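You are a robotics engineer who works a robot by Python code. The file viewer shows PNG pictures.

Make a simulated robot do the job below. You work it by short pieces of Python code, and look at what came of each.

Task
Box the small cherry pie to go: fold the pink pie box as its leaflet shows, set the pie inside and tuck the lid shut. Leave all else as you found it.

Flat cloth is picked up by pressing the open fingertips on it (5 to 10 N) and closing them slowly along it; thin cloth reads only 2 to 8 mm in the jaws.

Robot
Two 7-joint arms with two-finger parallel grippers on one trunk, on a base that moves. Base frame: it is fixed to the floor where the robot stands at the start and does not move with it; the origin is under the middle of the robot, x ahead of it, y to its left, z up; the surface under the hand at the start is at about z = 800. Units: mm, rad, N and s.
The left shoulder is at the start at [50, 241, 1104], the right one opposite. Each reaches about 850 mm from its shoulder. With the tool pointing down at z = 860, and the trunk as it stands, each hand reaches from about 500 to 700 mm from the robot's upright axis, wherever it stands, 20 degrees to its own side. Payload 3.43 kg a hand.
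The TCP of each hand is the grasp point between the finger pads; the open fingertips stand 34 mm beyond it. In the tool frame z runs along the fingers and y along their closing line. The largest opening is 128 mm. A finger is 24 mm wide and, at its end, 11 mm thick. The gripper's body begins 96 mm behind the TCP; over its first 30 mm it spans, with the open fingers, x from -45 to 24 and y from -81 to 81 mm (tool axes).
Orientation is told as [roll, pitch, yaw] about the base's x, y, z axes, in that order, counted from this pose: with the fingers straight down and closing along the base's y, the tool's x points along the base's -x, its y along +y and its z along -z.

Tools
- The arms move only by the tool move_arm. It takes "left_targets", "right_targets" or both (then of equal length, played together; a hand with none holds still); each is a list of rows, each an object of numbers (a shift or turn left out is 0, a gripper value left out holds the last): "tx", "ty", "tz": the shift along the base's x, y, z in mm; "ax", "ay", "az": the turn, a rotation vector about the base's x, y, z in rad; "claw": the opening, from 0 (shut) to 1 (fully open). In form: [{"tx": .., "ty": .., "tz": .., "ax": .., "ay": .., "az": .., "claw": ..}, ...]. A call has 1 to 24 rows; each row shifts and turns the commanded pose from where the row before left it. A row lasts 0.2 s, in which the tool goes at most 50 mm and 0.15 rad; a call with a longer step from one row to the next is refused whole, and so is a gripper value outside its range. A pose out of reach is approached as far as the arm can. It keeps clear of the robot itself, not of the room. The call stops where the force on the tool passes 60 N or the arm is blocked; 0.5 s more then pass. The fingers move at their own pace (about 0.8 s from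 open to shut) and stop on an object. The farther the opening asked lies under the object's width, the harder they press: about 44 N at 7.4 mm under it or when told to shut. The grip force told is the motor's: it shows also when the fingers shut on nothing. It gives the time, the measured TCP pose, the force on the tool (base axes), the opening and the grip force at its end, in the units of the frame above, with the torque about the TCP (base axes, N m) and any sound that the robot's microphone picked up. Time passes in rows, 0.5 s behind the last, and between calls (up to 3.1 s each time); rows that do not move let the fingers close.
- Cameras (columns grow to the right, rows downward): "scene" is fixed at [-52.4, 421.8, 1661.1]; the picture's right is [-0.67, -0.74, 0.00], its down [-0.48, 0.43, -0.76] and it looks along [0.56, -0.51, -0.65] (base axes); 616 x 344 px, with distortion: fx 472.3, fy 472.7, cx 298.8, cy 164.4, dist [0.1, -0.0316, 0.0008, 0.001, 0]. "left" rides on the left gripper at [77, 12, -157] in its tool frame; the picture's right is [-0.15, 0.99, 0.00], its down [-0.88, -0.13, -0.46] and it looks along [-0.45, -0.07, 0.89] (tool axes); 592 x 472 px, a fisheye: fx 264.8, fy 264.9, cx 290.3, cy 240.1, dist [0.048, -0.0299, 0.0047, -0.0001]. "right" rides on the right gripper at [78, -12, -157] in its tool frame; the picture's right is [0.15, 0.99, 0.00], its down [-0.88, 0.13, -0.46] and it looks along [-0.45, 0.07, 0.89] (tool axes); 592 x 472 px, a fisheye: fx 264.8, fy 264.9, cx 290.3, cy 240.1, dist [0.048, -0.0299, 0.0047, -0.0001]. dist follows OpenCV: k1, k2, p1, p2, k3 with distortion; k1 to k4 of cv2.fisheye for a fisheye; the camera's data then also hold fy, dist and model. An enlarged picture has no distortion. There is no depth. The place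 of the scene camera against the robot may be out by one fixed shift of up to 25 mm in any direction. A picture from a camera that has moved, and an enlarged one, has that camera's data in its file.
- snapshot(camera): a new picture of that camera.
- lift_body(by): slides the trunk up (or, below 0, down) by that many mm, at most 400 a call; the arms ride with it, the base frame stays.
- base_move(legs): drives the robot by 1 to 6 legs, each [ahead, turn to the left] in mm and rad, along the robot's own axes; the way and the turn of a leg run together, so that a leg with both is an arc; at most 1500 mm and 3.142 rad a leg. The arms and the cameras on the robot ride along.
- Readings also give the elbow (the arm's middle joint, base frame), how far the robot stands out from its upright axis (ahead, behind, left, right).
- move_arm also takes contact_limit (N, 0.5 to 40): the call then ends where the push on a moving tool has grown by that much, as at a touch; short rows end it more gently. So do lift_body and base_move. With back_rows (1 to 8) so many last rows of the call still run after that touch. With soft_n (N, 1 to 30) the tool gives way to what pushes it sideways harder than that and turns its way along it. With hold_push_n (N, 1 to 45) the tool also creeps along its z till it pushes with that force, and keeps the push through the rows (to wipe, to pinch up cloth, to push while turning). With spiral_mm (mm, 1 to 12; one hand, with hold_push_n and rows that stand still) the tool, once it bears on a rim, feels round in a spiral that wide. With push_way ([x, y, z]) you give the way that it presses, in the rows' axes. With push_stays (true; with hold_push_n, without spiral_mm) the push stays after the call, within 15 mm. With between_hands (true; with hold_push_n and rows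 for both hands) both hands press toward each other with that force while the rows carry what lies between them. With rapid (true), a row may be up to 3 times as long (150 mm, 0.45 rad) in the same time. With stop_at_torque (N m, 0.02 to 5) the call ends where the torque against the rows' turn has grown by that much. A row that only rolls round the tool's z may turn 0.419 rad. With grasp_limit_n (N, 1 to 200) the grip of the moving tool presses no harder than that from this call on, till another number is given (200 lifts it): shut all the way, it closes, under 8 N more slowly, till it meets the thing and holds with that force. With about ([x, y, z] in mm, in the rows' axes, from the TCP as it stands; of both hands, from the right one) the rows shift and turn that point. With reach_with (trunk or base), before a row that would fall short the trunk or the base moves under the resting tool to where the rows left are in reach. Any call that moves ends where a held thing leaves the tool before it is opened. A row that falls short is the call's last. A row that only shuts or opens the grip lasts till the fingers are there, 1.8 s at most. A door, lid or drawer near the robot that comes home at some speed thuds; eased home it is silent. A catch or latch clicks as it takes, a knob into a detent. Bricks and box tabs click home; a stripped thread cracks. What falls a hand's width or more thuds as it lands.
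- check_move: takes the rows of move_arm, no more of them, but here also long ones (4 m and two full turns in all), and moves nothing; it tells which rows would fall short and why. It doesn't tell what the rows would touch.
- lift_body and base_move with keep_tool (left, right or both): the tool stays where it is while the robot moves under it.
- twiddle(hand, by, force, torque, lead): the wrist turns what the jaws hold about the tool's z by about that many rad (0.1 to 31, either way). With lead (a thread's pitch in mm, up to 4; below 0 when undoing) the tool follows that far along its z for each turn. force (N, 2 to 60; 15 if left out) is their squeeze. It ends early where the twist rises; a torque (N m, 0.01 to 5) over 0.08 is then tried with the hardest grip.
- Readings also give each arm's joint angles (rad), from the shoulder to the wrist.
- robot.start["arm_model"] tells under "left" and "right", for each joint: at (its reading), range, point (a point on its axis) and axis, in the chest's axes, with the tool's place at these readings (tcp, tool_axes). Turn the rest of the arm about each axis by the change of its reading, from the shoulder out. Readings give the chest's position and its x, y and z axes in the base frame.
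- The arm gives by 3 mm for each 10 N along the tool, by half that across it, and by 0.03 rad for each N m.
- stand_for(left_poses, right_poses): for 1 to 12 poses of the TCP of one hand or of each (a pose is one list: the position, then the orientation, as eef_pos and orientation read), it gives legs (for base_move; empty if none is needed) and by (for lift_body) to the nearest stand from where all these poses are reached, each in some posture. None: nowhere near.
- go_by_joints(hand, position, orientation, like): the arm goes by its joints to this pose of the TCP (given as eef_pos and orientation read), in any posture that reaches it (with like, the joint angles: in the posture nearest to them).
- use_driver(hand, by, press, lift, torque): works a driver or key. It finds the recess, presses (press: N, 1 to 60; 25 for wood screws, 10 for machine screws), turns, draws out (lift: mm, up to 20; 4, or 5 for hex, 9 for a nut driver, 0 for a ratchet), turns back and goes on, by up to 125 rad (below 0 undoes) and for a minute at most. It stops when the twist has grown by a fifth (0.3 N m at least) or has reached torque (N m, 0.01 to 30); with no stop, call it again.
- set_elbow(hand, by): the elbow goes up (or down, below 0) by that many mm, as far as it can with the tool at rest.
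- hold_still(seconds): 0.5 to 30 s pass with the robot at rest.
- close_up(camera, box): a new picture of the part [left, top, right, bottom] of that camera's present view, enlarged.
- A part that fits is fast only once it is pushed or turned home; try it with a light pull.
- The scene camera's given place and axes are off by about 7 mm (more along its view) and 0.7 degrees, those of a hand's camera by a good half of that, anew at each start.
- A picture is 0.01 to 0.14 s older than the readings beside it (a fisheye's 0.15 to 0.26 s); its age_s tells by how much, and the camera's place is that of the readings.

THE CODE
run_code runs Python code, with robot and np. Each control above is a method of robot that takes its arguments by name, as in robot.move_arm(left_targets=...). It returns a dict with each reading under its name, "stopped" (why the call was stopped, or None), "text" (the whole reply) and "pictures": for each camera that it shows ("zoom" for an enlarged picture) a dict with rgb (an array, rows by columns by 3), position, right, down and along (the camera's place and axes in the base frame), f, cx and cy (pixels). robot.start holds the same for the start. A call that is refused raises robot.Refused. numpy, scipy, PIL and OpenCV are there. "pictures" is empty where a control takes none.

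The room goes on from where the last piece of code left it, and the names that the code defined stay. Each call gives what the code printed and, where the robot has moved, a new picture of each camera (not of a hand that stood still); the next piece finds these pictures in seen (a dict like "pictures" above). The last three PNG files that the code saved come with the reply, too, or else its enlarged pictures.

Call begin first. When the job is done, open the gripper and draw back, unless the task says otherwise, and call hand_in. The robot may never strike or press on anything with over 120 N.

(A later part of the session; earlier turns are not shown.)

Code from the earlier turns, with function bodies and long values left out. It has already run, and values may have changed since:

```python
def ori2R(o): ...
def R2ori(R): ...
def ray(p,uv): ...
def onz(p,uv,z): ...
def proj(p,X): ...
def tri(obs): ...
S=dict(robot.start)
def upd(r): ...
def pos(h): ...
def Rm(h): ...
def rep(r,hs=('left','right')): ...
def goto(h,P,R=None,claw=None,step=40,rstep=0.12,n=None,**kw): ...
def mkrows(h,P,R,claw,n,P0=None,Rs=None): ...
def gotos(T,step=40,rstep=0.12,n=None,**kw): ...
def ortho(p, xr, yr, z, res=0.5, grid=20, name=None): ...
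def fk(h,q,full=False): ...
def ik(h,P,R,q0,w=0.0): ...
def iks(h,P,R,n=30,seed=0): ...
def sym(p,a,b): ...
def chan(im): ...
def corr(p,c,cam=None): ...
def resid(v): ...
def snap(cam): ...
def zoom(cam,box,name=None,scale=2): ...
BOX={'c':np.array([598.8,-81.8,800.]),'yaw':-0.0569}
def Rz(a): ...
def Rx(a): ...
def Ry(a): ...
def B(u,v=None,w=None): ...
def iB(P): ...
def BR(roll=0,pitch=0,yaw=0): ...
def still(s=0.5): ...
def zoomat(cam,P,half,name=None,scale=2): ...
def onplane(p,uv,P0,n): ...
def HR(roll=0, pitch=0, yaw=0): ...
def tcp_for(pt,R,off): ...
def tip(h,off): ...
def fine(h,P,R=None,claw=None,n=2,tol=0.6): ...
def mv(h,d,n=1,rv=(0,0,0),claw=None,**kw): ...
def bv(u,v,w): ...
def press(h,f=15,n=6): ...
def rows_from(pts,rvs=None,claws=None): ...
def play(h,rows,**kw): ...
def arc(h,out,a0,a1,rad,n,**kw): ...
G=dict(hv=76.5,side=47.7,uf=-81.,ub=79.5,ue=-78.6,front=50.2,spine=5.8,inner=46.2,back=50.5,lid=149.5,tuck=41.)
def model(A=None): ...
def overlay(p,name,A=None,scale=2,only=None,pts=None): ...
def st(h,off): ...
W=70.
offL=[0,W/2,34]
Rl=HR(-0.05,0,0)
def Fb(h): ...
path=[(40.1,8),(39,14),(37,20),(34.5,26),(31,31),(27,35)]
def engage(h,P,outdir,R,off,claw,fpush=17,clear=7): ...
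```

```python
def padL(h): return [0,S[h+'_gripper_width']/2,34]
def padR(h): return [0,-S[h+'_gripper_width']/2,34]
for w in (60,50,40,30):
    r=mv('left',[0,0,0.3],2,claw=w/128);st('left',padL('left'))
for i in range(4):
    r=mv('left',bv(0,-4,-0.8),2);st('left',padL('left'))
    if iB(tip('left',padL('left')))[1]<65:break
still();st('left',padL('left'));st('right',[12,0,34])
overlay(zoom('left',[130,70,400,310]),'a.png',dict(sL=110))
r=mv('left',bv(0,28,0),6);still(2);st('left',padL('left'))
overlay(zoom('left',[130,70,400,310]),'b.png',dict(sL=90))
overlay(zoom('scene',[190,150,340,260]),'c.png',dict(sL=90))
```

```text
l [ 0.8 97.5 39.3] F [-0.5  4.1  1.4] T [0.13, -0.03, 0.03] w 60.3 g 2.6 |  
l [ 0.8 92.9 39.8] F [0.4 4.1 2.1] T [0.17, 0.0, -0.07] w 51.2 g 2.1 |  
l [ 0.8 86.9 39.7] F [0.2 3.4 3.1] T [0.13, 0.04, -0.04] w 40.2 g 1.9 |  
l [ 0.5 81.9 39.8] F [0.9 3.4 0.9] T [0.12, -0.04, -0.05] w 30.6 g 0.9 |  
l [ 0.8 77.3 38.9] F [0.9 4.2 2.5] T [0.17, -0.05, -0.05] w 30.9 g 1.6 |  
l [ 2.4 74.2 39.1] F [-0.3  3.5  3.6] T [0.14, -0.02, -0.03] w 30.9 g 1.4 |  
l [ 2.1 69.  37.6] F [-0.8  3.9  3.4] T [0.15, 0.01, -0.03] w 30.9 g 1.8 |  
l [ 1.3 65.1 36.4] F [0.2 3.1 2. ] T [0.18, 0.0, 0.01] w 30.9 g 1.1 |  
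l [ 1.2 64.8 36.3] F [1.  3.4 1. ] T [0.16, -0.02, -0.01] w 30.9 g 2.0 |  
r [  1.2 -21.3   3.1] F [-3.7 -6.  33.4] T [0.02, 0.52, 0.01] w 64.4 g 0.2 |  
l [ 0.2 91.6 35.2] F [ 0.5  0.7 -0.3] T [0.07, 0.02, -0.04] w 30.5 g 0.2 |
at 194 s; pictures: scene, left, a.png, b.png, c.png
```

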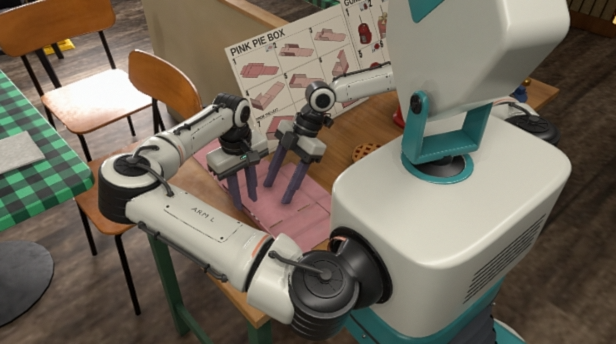

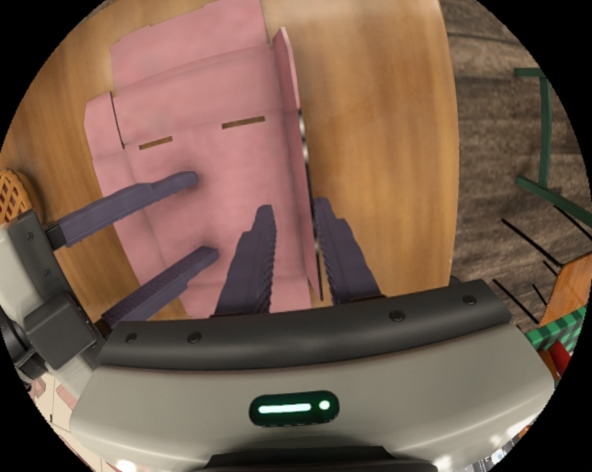

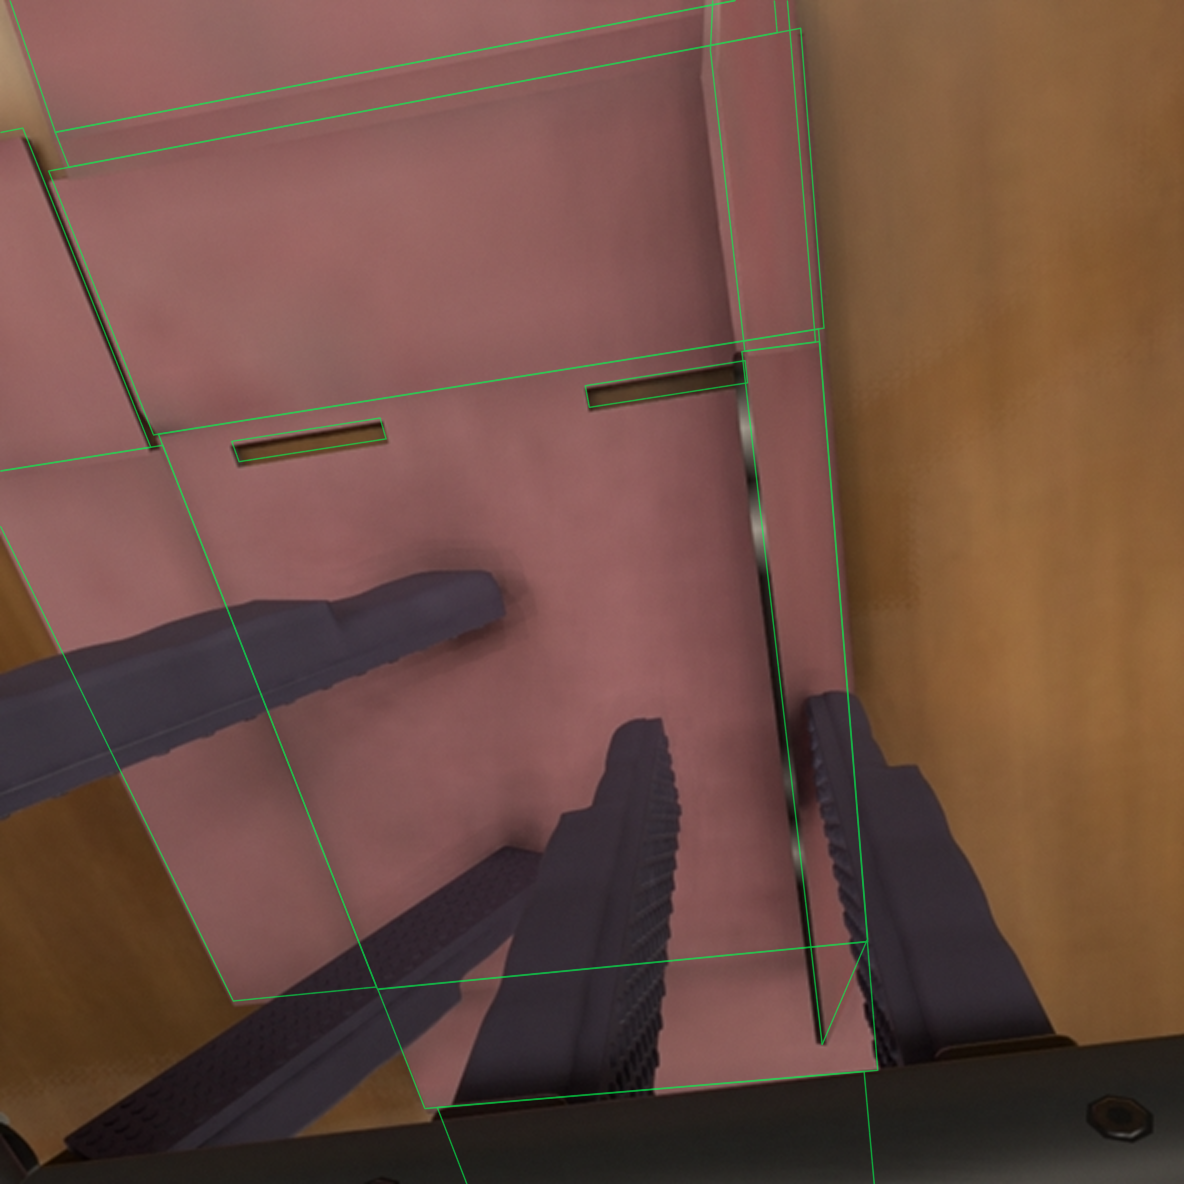

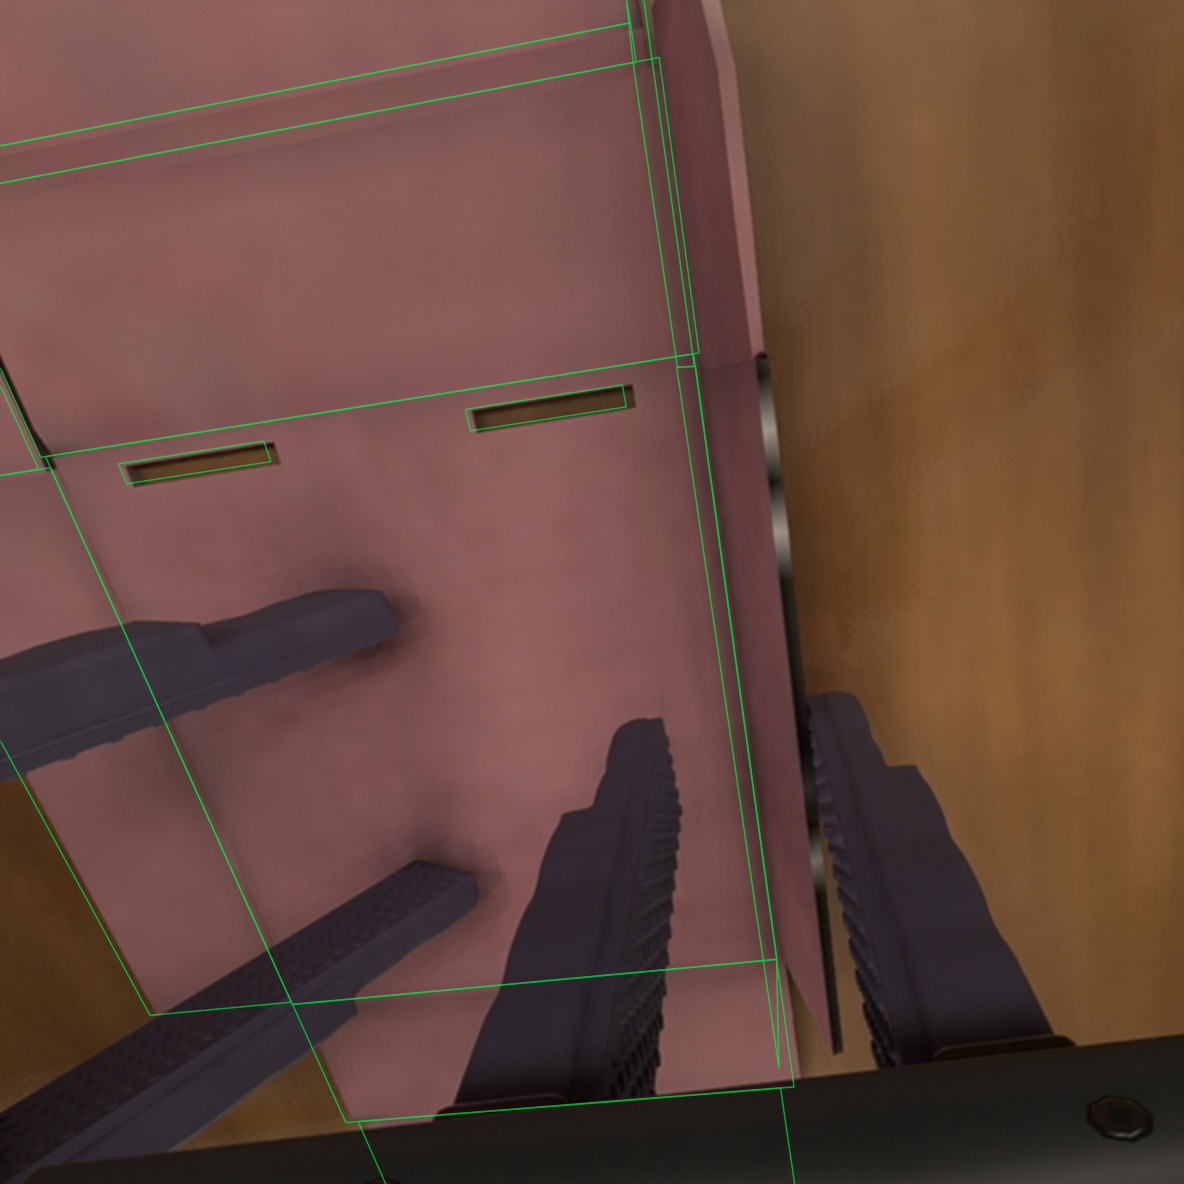

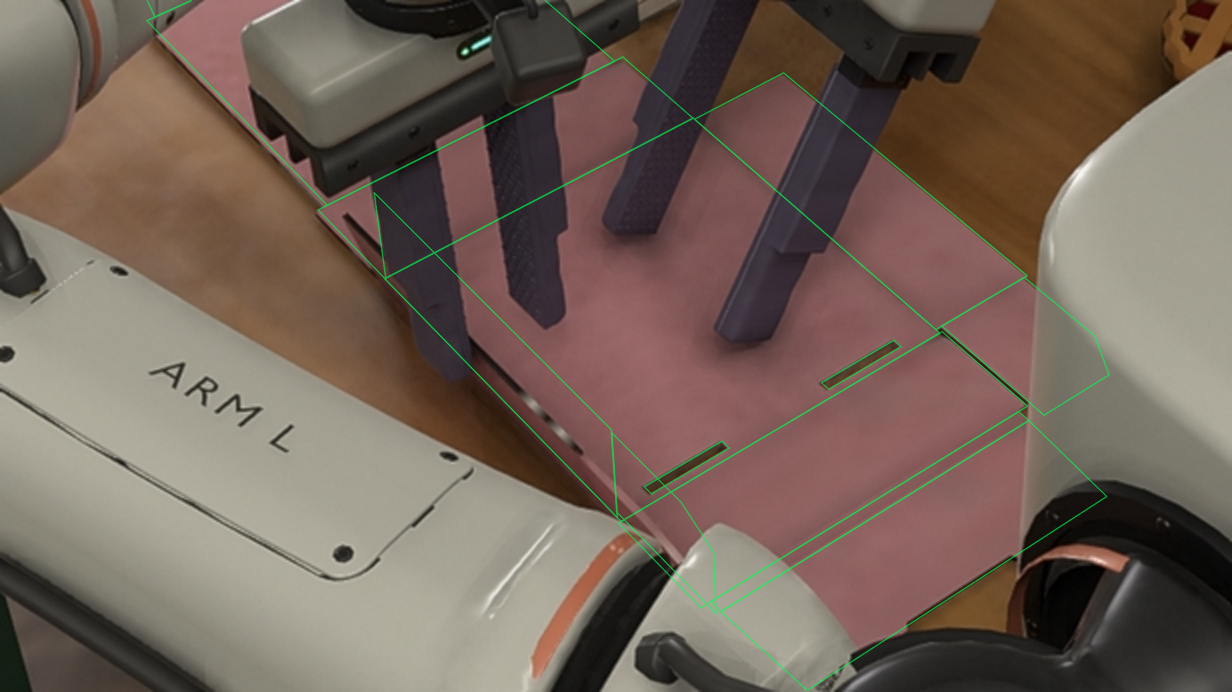

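```python
def wall_angle(p,uv,s=1,scale=2):
    # uv: pixel on the wall's top edge; returns angle of the wall
    best=None
    for a in np.arange(0,170,0.5):
        poly=model({'sL':a,'sR':a})['sideL' if s>0 else 'sideR']
        X=np.linspace(poly[2],poly[3],200);d=np.linalg.norm(proj(p,B(X))-np.array(uv)/scale,axis=1).min()
        if best is None or d<best[0]:best=(d,a)
    return best
r=mv('left',bv(0,12,0),3,claw=40/128);still(1);st('left',padL('left'))
z1=zoom('left',[130,70,400,310]);overlay(z1,'a.png',dict(sL=70))
still(15)
z2=zoom('left',[130,70,400,310]);overlay(z2,'b.png',dict(sL=70))
```

```text
l [  0.3 109.4  34.7] F [-0.5 -0.2  0.7] T [0.02, -0.01, -0.02] w 39.4 g 0.0 |
at 211 s; pictures: scene, left, a.png, b.png
```

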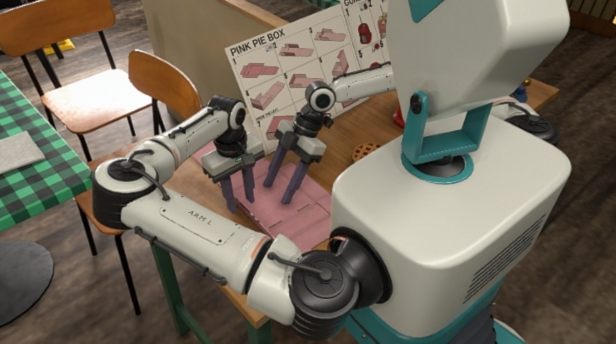

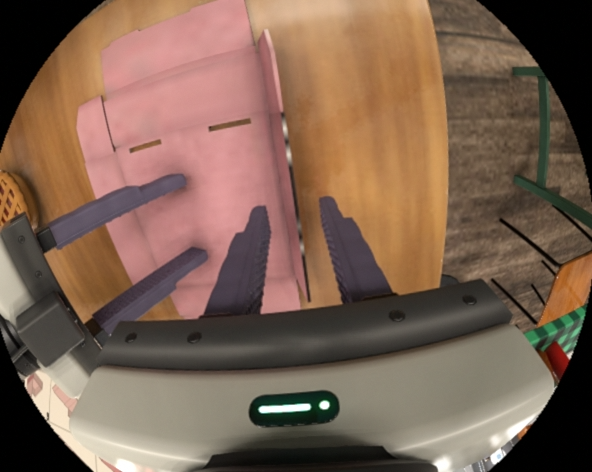

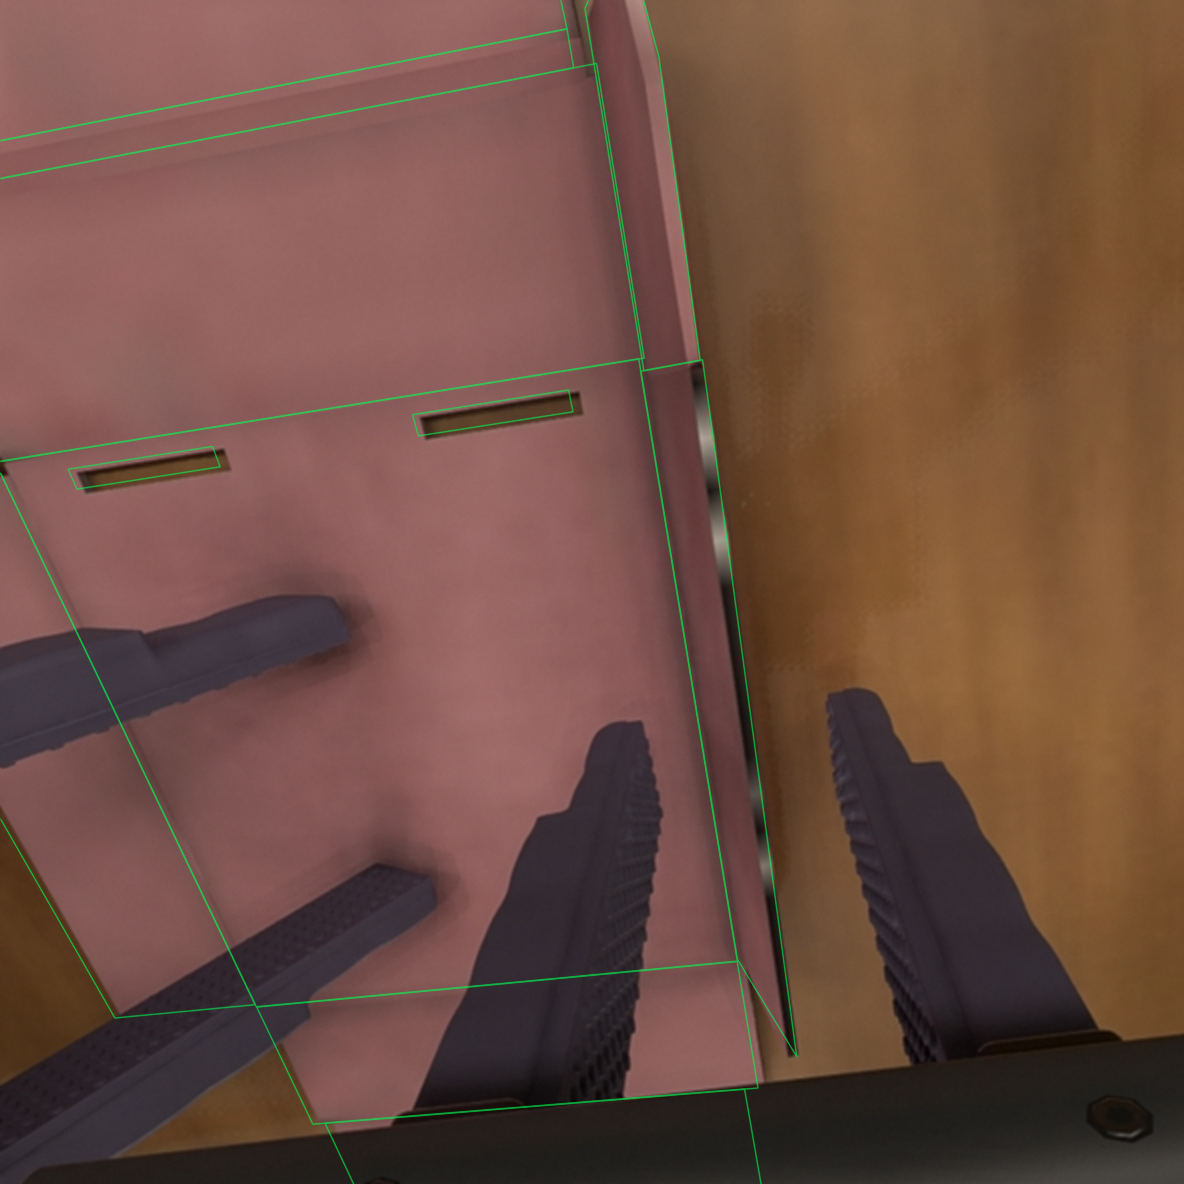

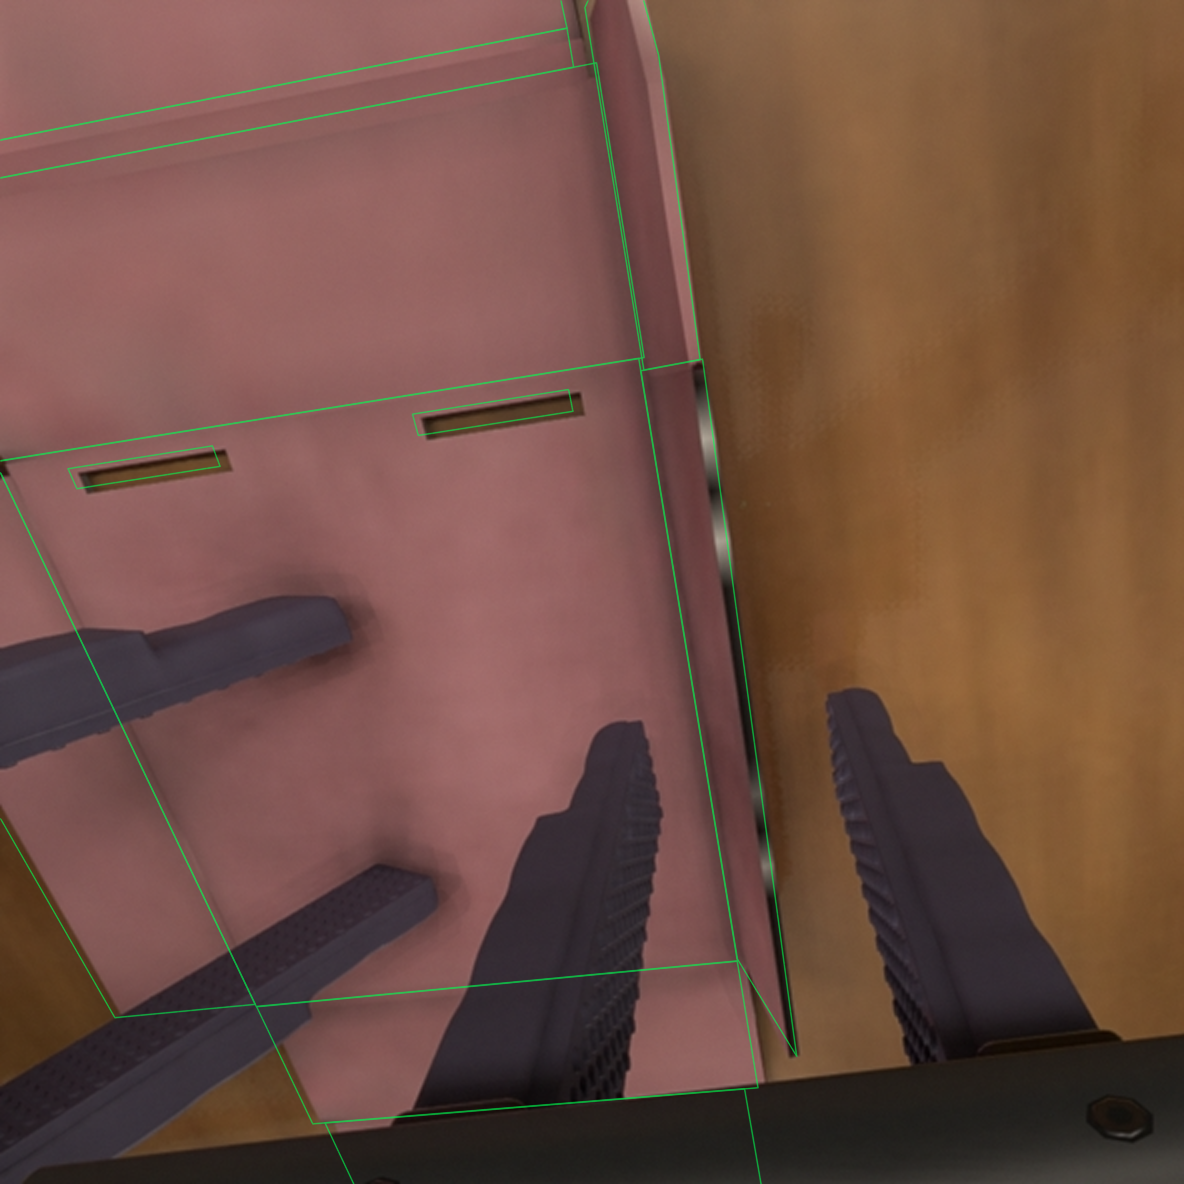

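```python
def sidepath(a,rad,s=1,t=1.2):
    a=np.radians(a);return np.array([0,s*(G['hv']+rad*np.cos(a)+t*np.sin(a)),1+rad*np.sin(a)-t*np.cos(a)])
def pad_angle(h,off,s=1,t=1.2):
    p=iB(tip(h,off));x=s*p[1]-G['hv'];z=p[2]-1;r=np.hypot(x,z);return np.degrees(np.arctan2(z,x)+np.arcsin(t/r)),r
def follow(h,offf,P,n=2,**kw):
    return mv(h,P-tip(h,offf(h)),n,**kw)
r=mv('left',bv(0,-12,0),3,claw=26/128)
for a in (90,105,115,122,127):
    r=follow('left',padL,B(sidepath(a,38)),3);st('left',padL('left'));print(pad_angle('left',padL('left')))
still();z1=zoom('left',[130,70,400,310]);overlay(z1,'a.png',dict(sL=127));print(pad_angle('left',padL('left')))
for a in (110,90,70):
    r=follow('left',padL,B(sidepath(a,38)),3)
still();z2=zoom('left',[130,70,400,310]);overlay(z2,'b.png',dict(sL=90))
```

```text
l [ 1.5 76.5 38.5] F [-0.4  1.7 -0.6] T [0.08, 0.07, 0.01] w 26.7 g 0.9 |  
(np.float64(91.81688891984348), np.float64(37.50549250139377))
l [-0.4 69.3 38.1] F [1.  3.6 0.8] T [0.08, -0.04, -0.07] w 26.9 g 1.6 |  
(np.float64(102.7669008517428), np.float64(37.80152696130866))
l [-1.  61.3 36.8] F [-0.4  4.1 -0.1] T [0.12, -0.05, 0.03] w 27.0 g 2.1 |  
(np.float64(114.75635820604293), np.float64(38.92811235819155))
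l [-0.7 57.  33.9] F [-0.6  4.   0.6] T [0.14, 0.04, 0.01] w 27.0 g 2.2 |  
(np.float64(122.46715524928439), np.float64(38.27862237481436))
l [-0.5 54.3 32.7] F [-1.7  2.9  2.4] T [0.12, 0.06, -0.02] w 26.9 g 1.7 |  
(np.float64(126.72468751656176), np.float64(38.705492625930525))
(np.float64(126.93188173439181), np.float64(38.68096624355118))
at 221 s; pictures: scene, left, a.png, b.png
```

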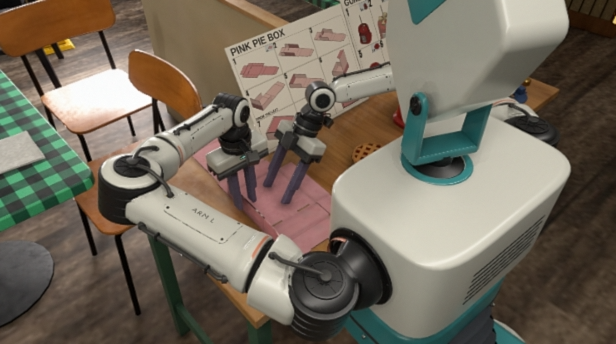

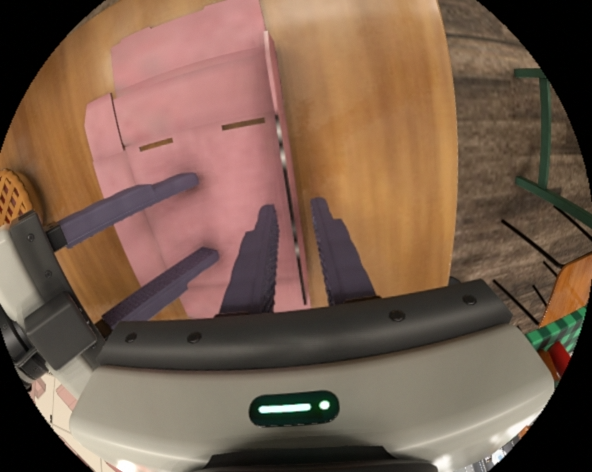

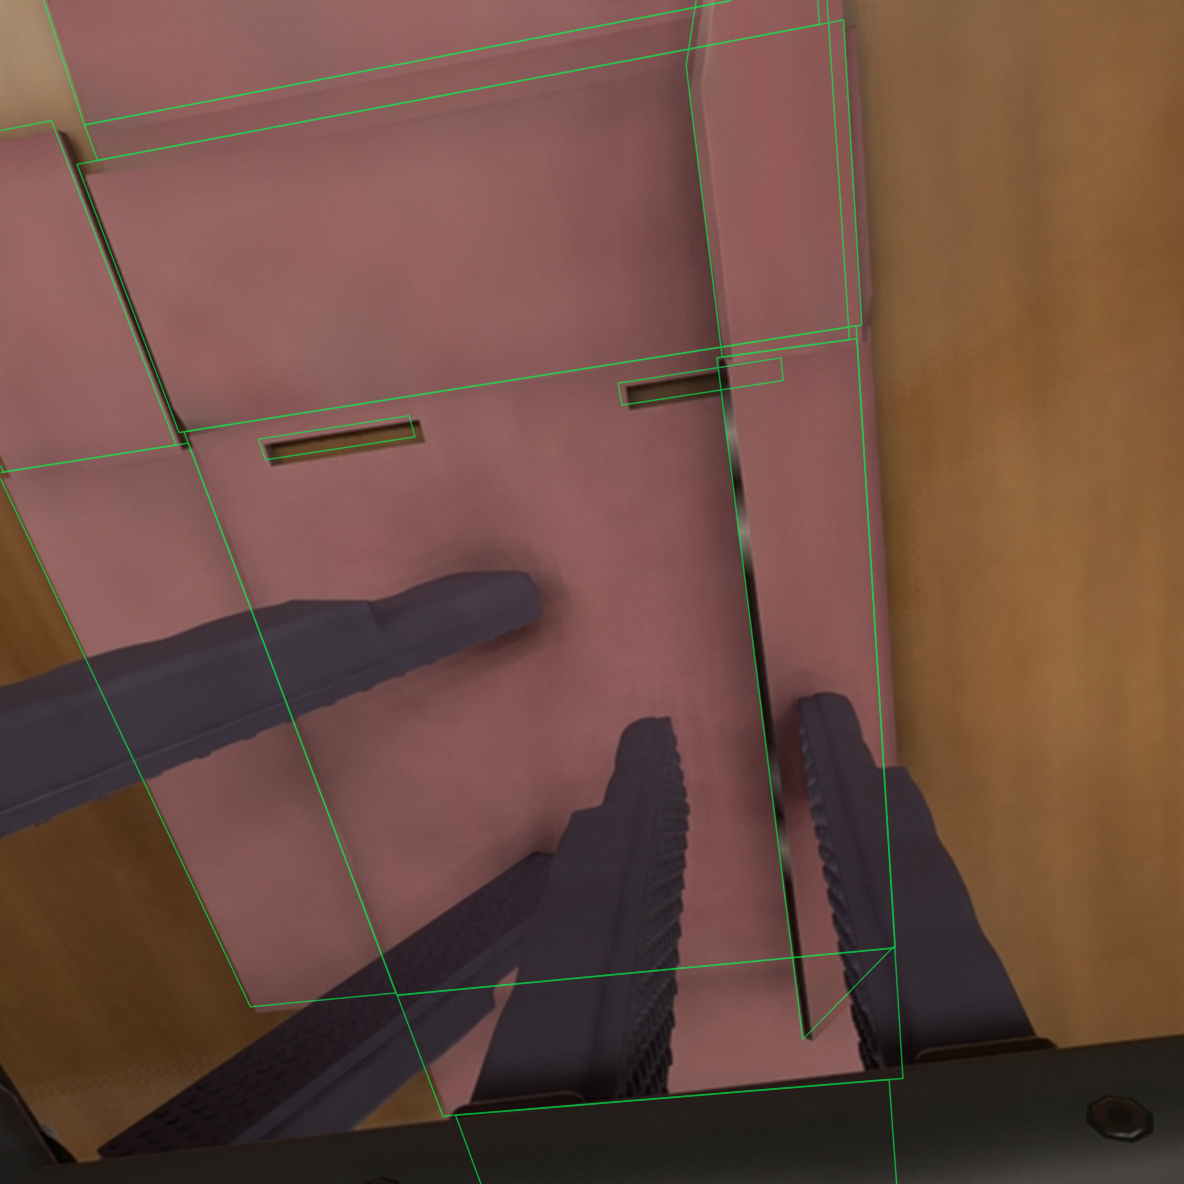

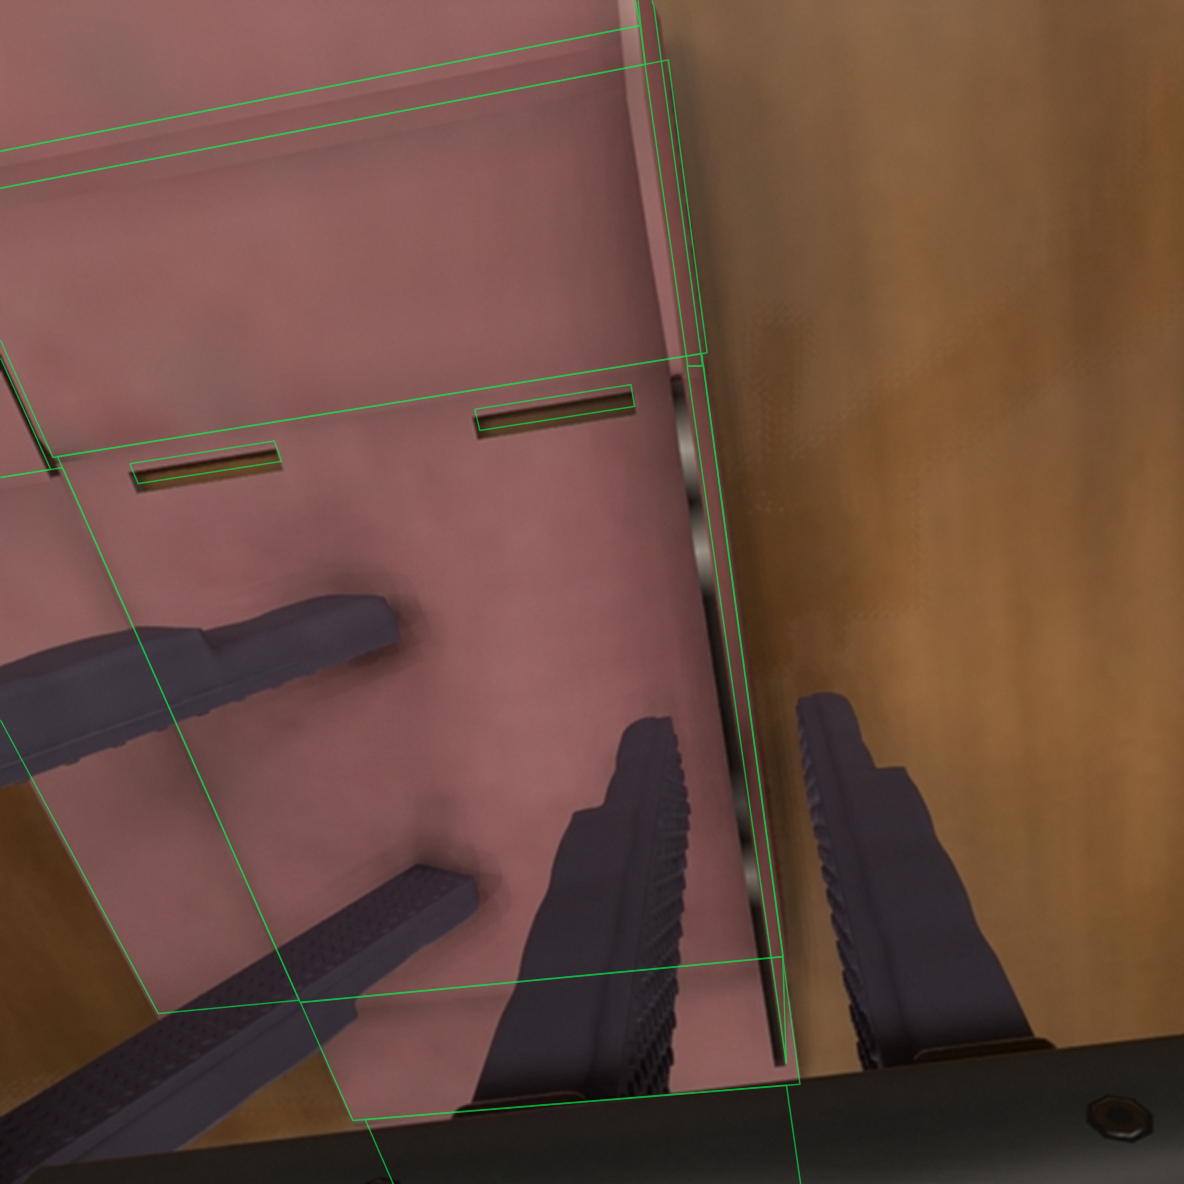

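```python
r=mv('left',[0,0,60],3);r=goto('left',B(0,190,140))
r=mv('right',[0,0,50],4)
Rr=HR(0.05,0,0);W=70.;offR=[0,-W/2,34]
r=goto('right',B(0,-130,130),HR(0.3,0,np.pi/4))
r=goto('right',tcp_for(B(0,-133,60),Rr,offR),Rr,W/128);st('right',offR)
Rh=HR(-0.5,0,-np.pi/2)
r=goto('left',B(0,120,140),Rh,0.5)
r=goto('left',tcp_for(B(0,22,100),Rh,[12,0,34]),Rh,0.5)
r=goto('left',tcp_for(B(0,22,10),Rh,[12,0,34]),Rh,0.5);st('left',[12,0,34])
r=mv('left',[0,0,-14],14,contact_limit=3);st('left',[12,0,34])
r=press('left',35,8);st('left',[12,0,34])
overlay(zoom('right',[170,70,440,310]),'a.png',dict(sL=92))
```

```text
r [   0.2 -134.    59.6] F [0.9 0.3 0.2] T [-0.03, 0.01, 0.0] w 70.6 g 0.1 |  
l [ 0.2 22.   9.7] F [-0.  -0.9 -0.1] T [0.03, 0.02, -0.01] w 64.5 g 0.0 |  
l [ 0.9 22.8  3.3] F [0.6 1.  0.2] T [0.03, 0.03, 0.0] w 64.4 g 0.1 | stopped in row 10 (left hand): the force 
l [-0.2 23.3  1.9] F [-4.8  7.4 35.4] T [0.07, 0.62, -0.1] w 64.5 g 0.4 |
at 239 s; pictures: scene, right, left, a.png
```

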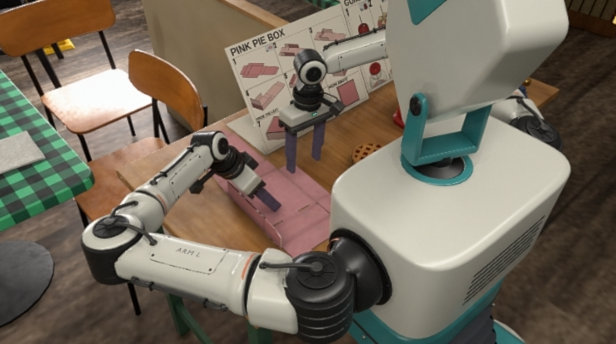

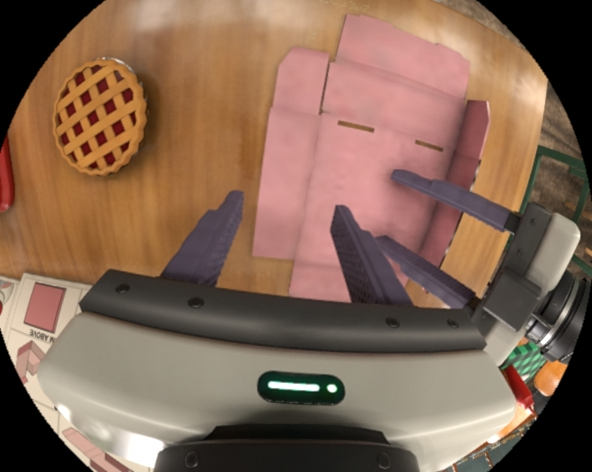

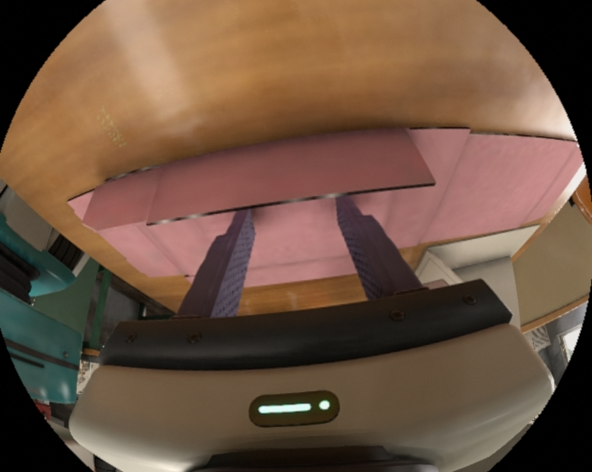

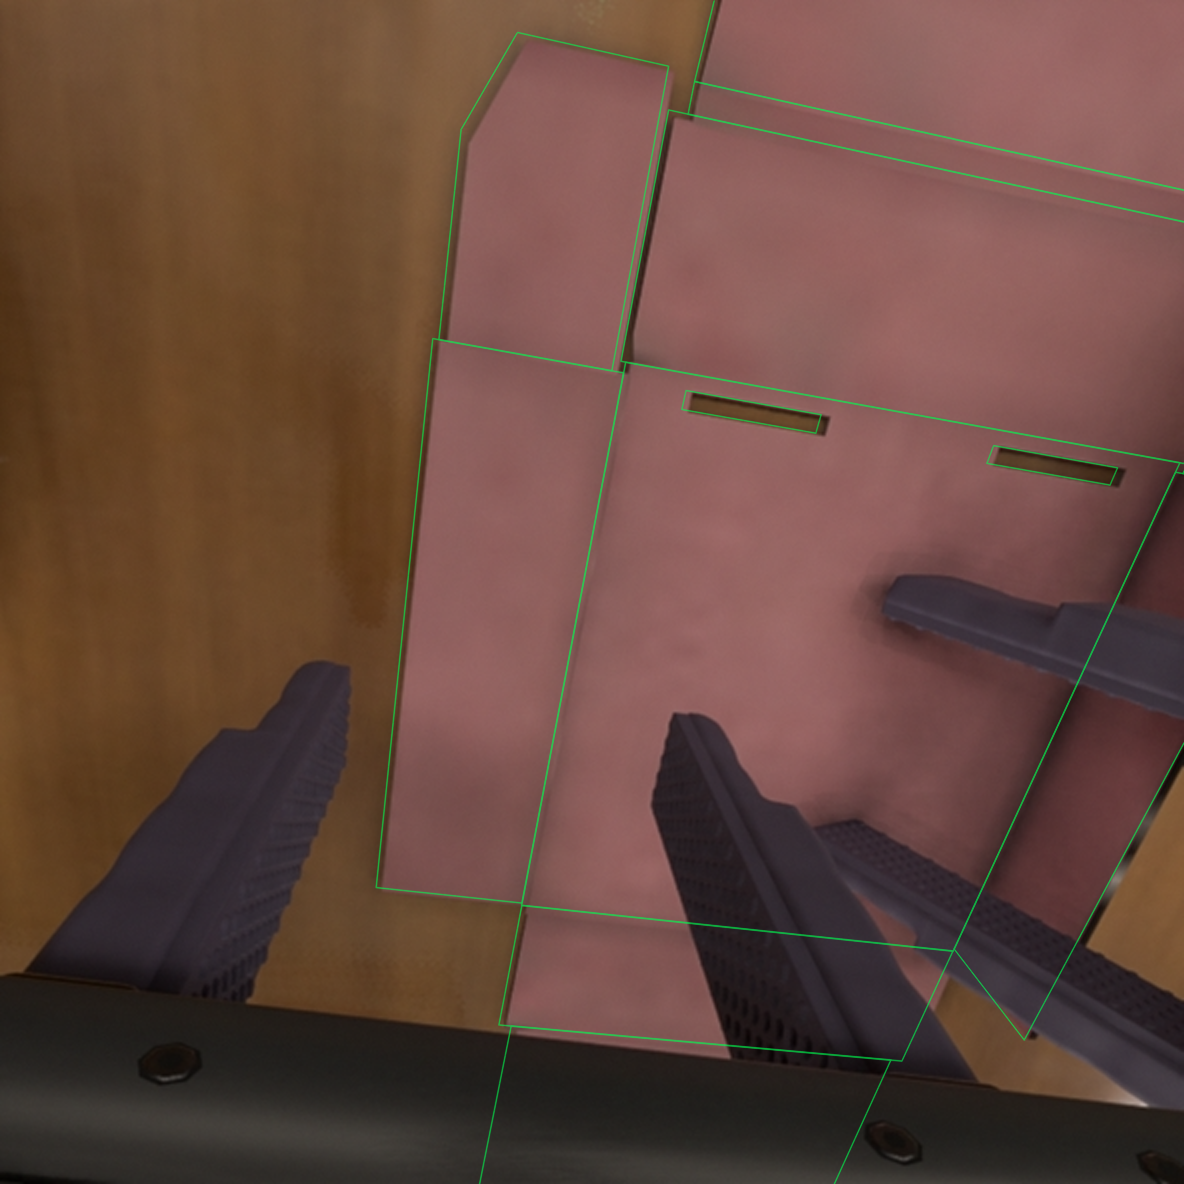

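```python
engage('right',B(0,-123.5,0),bv(0,-1,0),Rr,offR,W/128)
st('left',[12,0,34])
ok=True
for a in range(0,50,10):
    r=arc('right',bv(0,-1,0),a,a+10,48,4);st('right',offR)
    if Fb('right')[1]>-2: ok=False;break
if ok:
    for w in (60,50,40,28):
        r=mv('right',[0,0,0.3],2,claw=w/128);st('right',padR('right'))
st('left',[12,0,34])
overlay(zoom('right',[170,70,440,310]),'a.png',dict(sL=92,sR=85))
```

```text
r [  -0.1 -130.     0.6] F [ 0.6 -0.1 -0.3] T [-0.02, 0.03, -0.01] w 70.6 g 0.0 | stopped in row 12 (right hand): the forc 
r [   0.3 -122.7    1.2] F [-1.3 -2.4 -0.5] T [-0.06, 0.0, 0.03] w 71.0 g 0.5 | stopped in row 12 (right hand): the forc 
r [   0.9 -121.7    0.9] F [ -0.3 -16.1   2.2] T [-0.46, 0.06, 0.01] w 71.7 g 6.7 |  
l [ 0.2 23.   1.9] F [-4.1  7.8 33.6] T [0.11, 0.61, -0.16] w 64.5 g 0.5 |  
r [   1.2 -121.5    7.4] F [ -0.4 -14.6  -1. ] T [-0.52, -0.02, 0.03] w 72.2 g 7.8 |  
r [   0.3 -119.3   15.3] F [  1.  -14.5   1. ] T [-0.53, -0.03, 0.08] w 72.2 g 7.6 |  
r [   1.1 -115.2   23.8] F [ -1.  -16.2   2.3] T [-0.68, 0.06, 0.0] w 72.0 g 7.5 |  
r [   1.2 -110.9   32.6] F [ -0.3 -13.    6.3] T [-0.69, 0.07, 0.05] w 71.6 g 6.0 |  
r [  0.6 -95.5  37. ] F [ 0.2 -0.8 -0.7] T [-0.03, -0.02, -0.02] w 70.4 g 0.0 |  
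l [ 1.3 22.6  2.9] F [-3.5  7.1 34.3] T [0.03, 0.64, -0.12] w 64.5 g 0.2 |
at 257 s; pictures: scene, right, a.png
```

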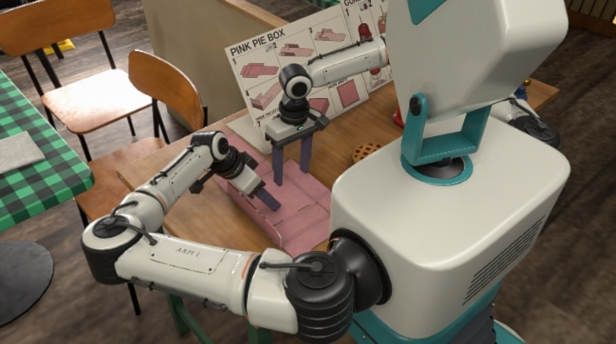

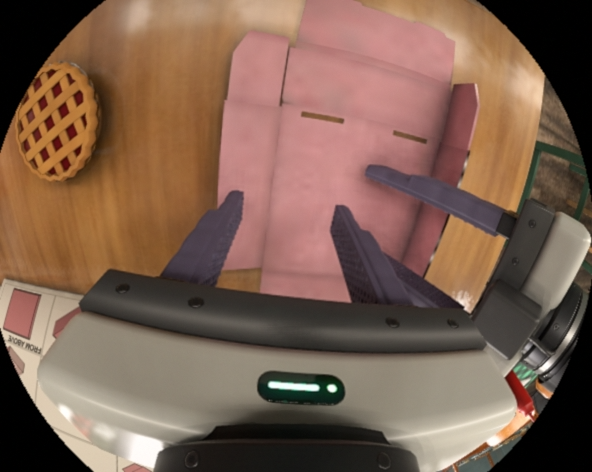

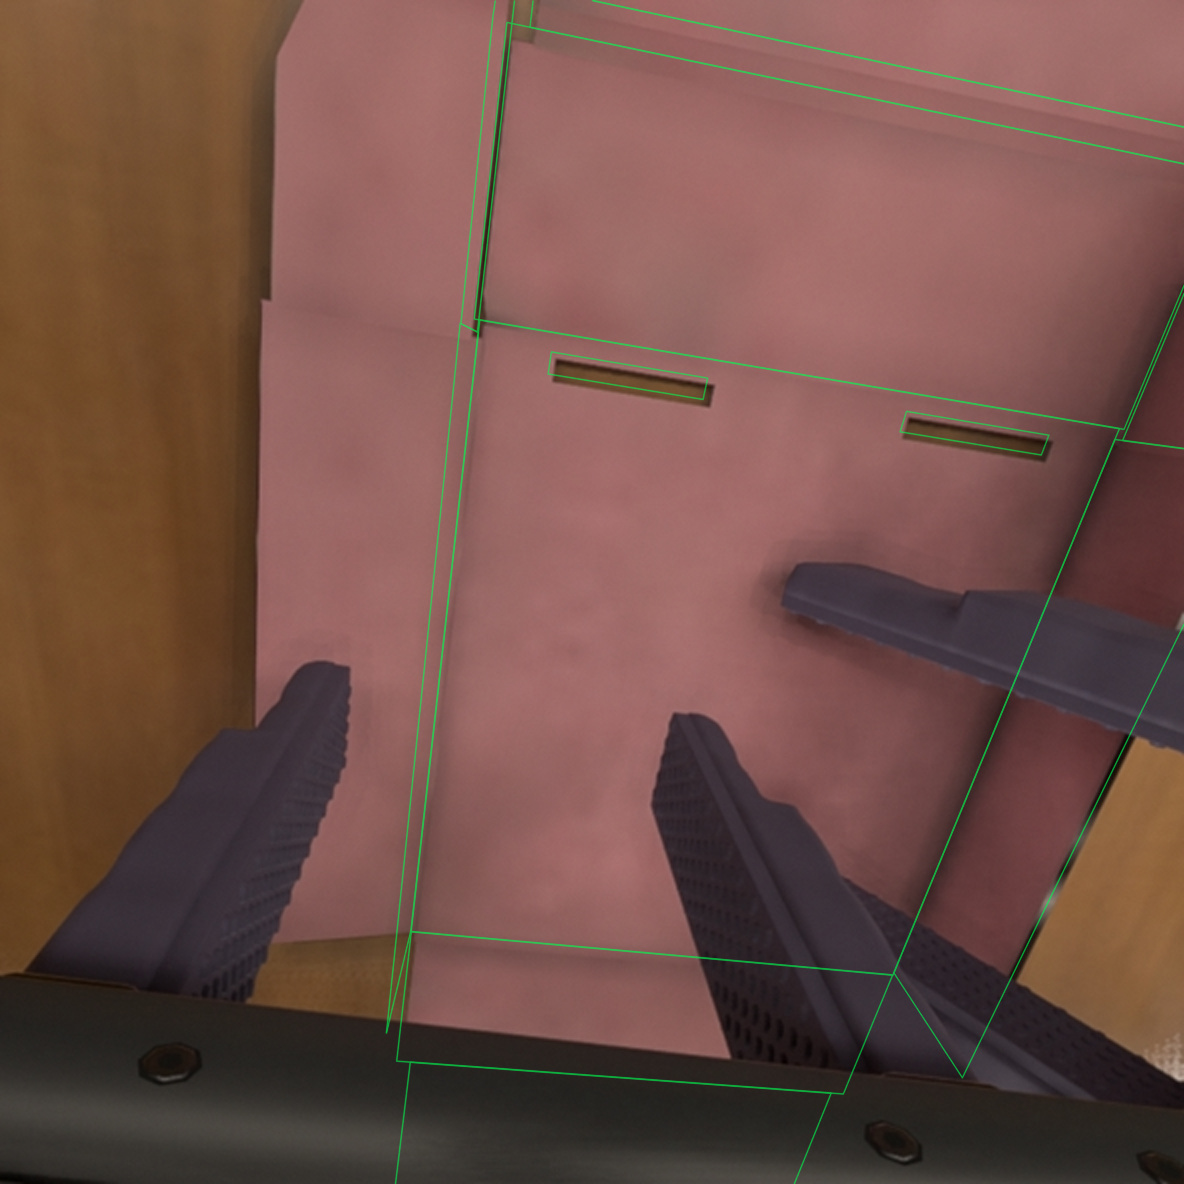

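```python
Rr=HR(0.3,0,0)
r=goto('right',tcp_for(B(0,-135,38),Rr,offR),Rr)
r=goto('right',tcp_for(B(0,-134,5),Rr,offR),Rr);still();st('right',offR)
r=mv('right',bv(0,18,0),12,contact_limit=4);st('right',offR)
r=mv('right',bv(0,3,0),2);st('right',offR)
for a in range(12,62,10):
    r=arc('right',bv(0,-1,0),a,a+10,44,4);st('right',offR)
    if Fb('right')[1]>-1: break
overlay(zoom('right',[170,70,440,310]),'a.png',dict(sL=92,sR=70))
```

```text
r [   0.8 -132.6    5.9] F [0.  0.  0.3] T [-0.01, 0.0, 0.04] w 70.4 g 0.0 |  
r [   1.1 -118.2    6. ] F [-0.3 -0.5 -0.5] T [-0.05, -0.03, -0.01] w 70.5 g 0.9 | stopped in row 12 (right hand): the forc 
r [   1.  -117.9    6.2] F [ 0.4 -6.   1.5] T [-0.28, -0.01, 0.01] w 70.9 g 2.5 |  
r [   0.8 -115.5   11.2] F [ 0.2 -3.6 -0.1] T [-0.07, -0.07, 0.03] w 70.8 g 2.0 |  
r [   0.8 -110.9   19.4] F [ 1.6 -4.3 -0.4] T [-0.13, -0.07, 0.06] w 70.8 g 2.7 |  
r [   1.6 -107.7   26.2] F [ 1.2 -4.6 -1.1] T [-0.14, 0.04, 0.01] w 70.9 g 2.1 |  
r [   0.9 -101.5   29.3] F [-0.6 -4.3 -1.6] T [-0.13, 0.0, 0.05] w 70.8 g 2.2 |  
r [  1.7 -94.4  35.4] F [ 1.  -3.5 -0.5] T [-0.1, -0.01, 0.01] w 70.8 g 2.6 |
at 269 s; pictures: scene, right, a.png
```

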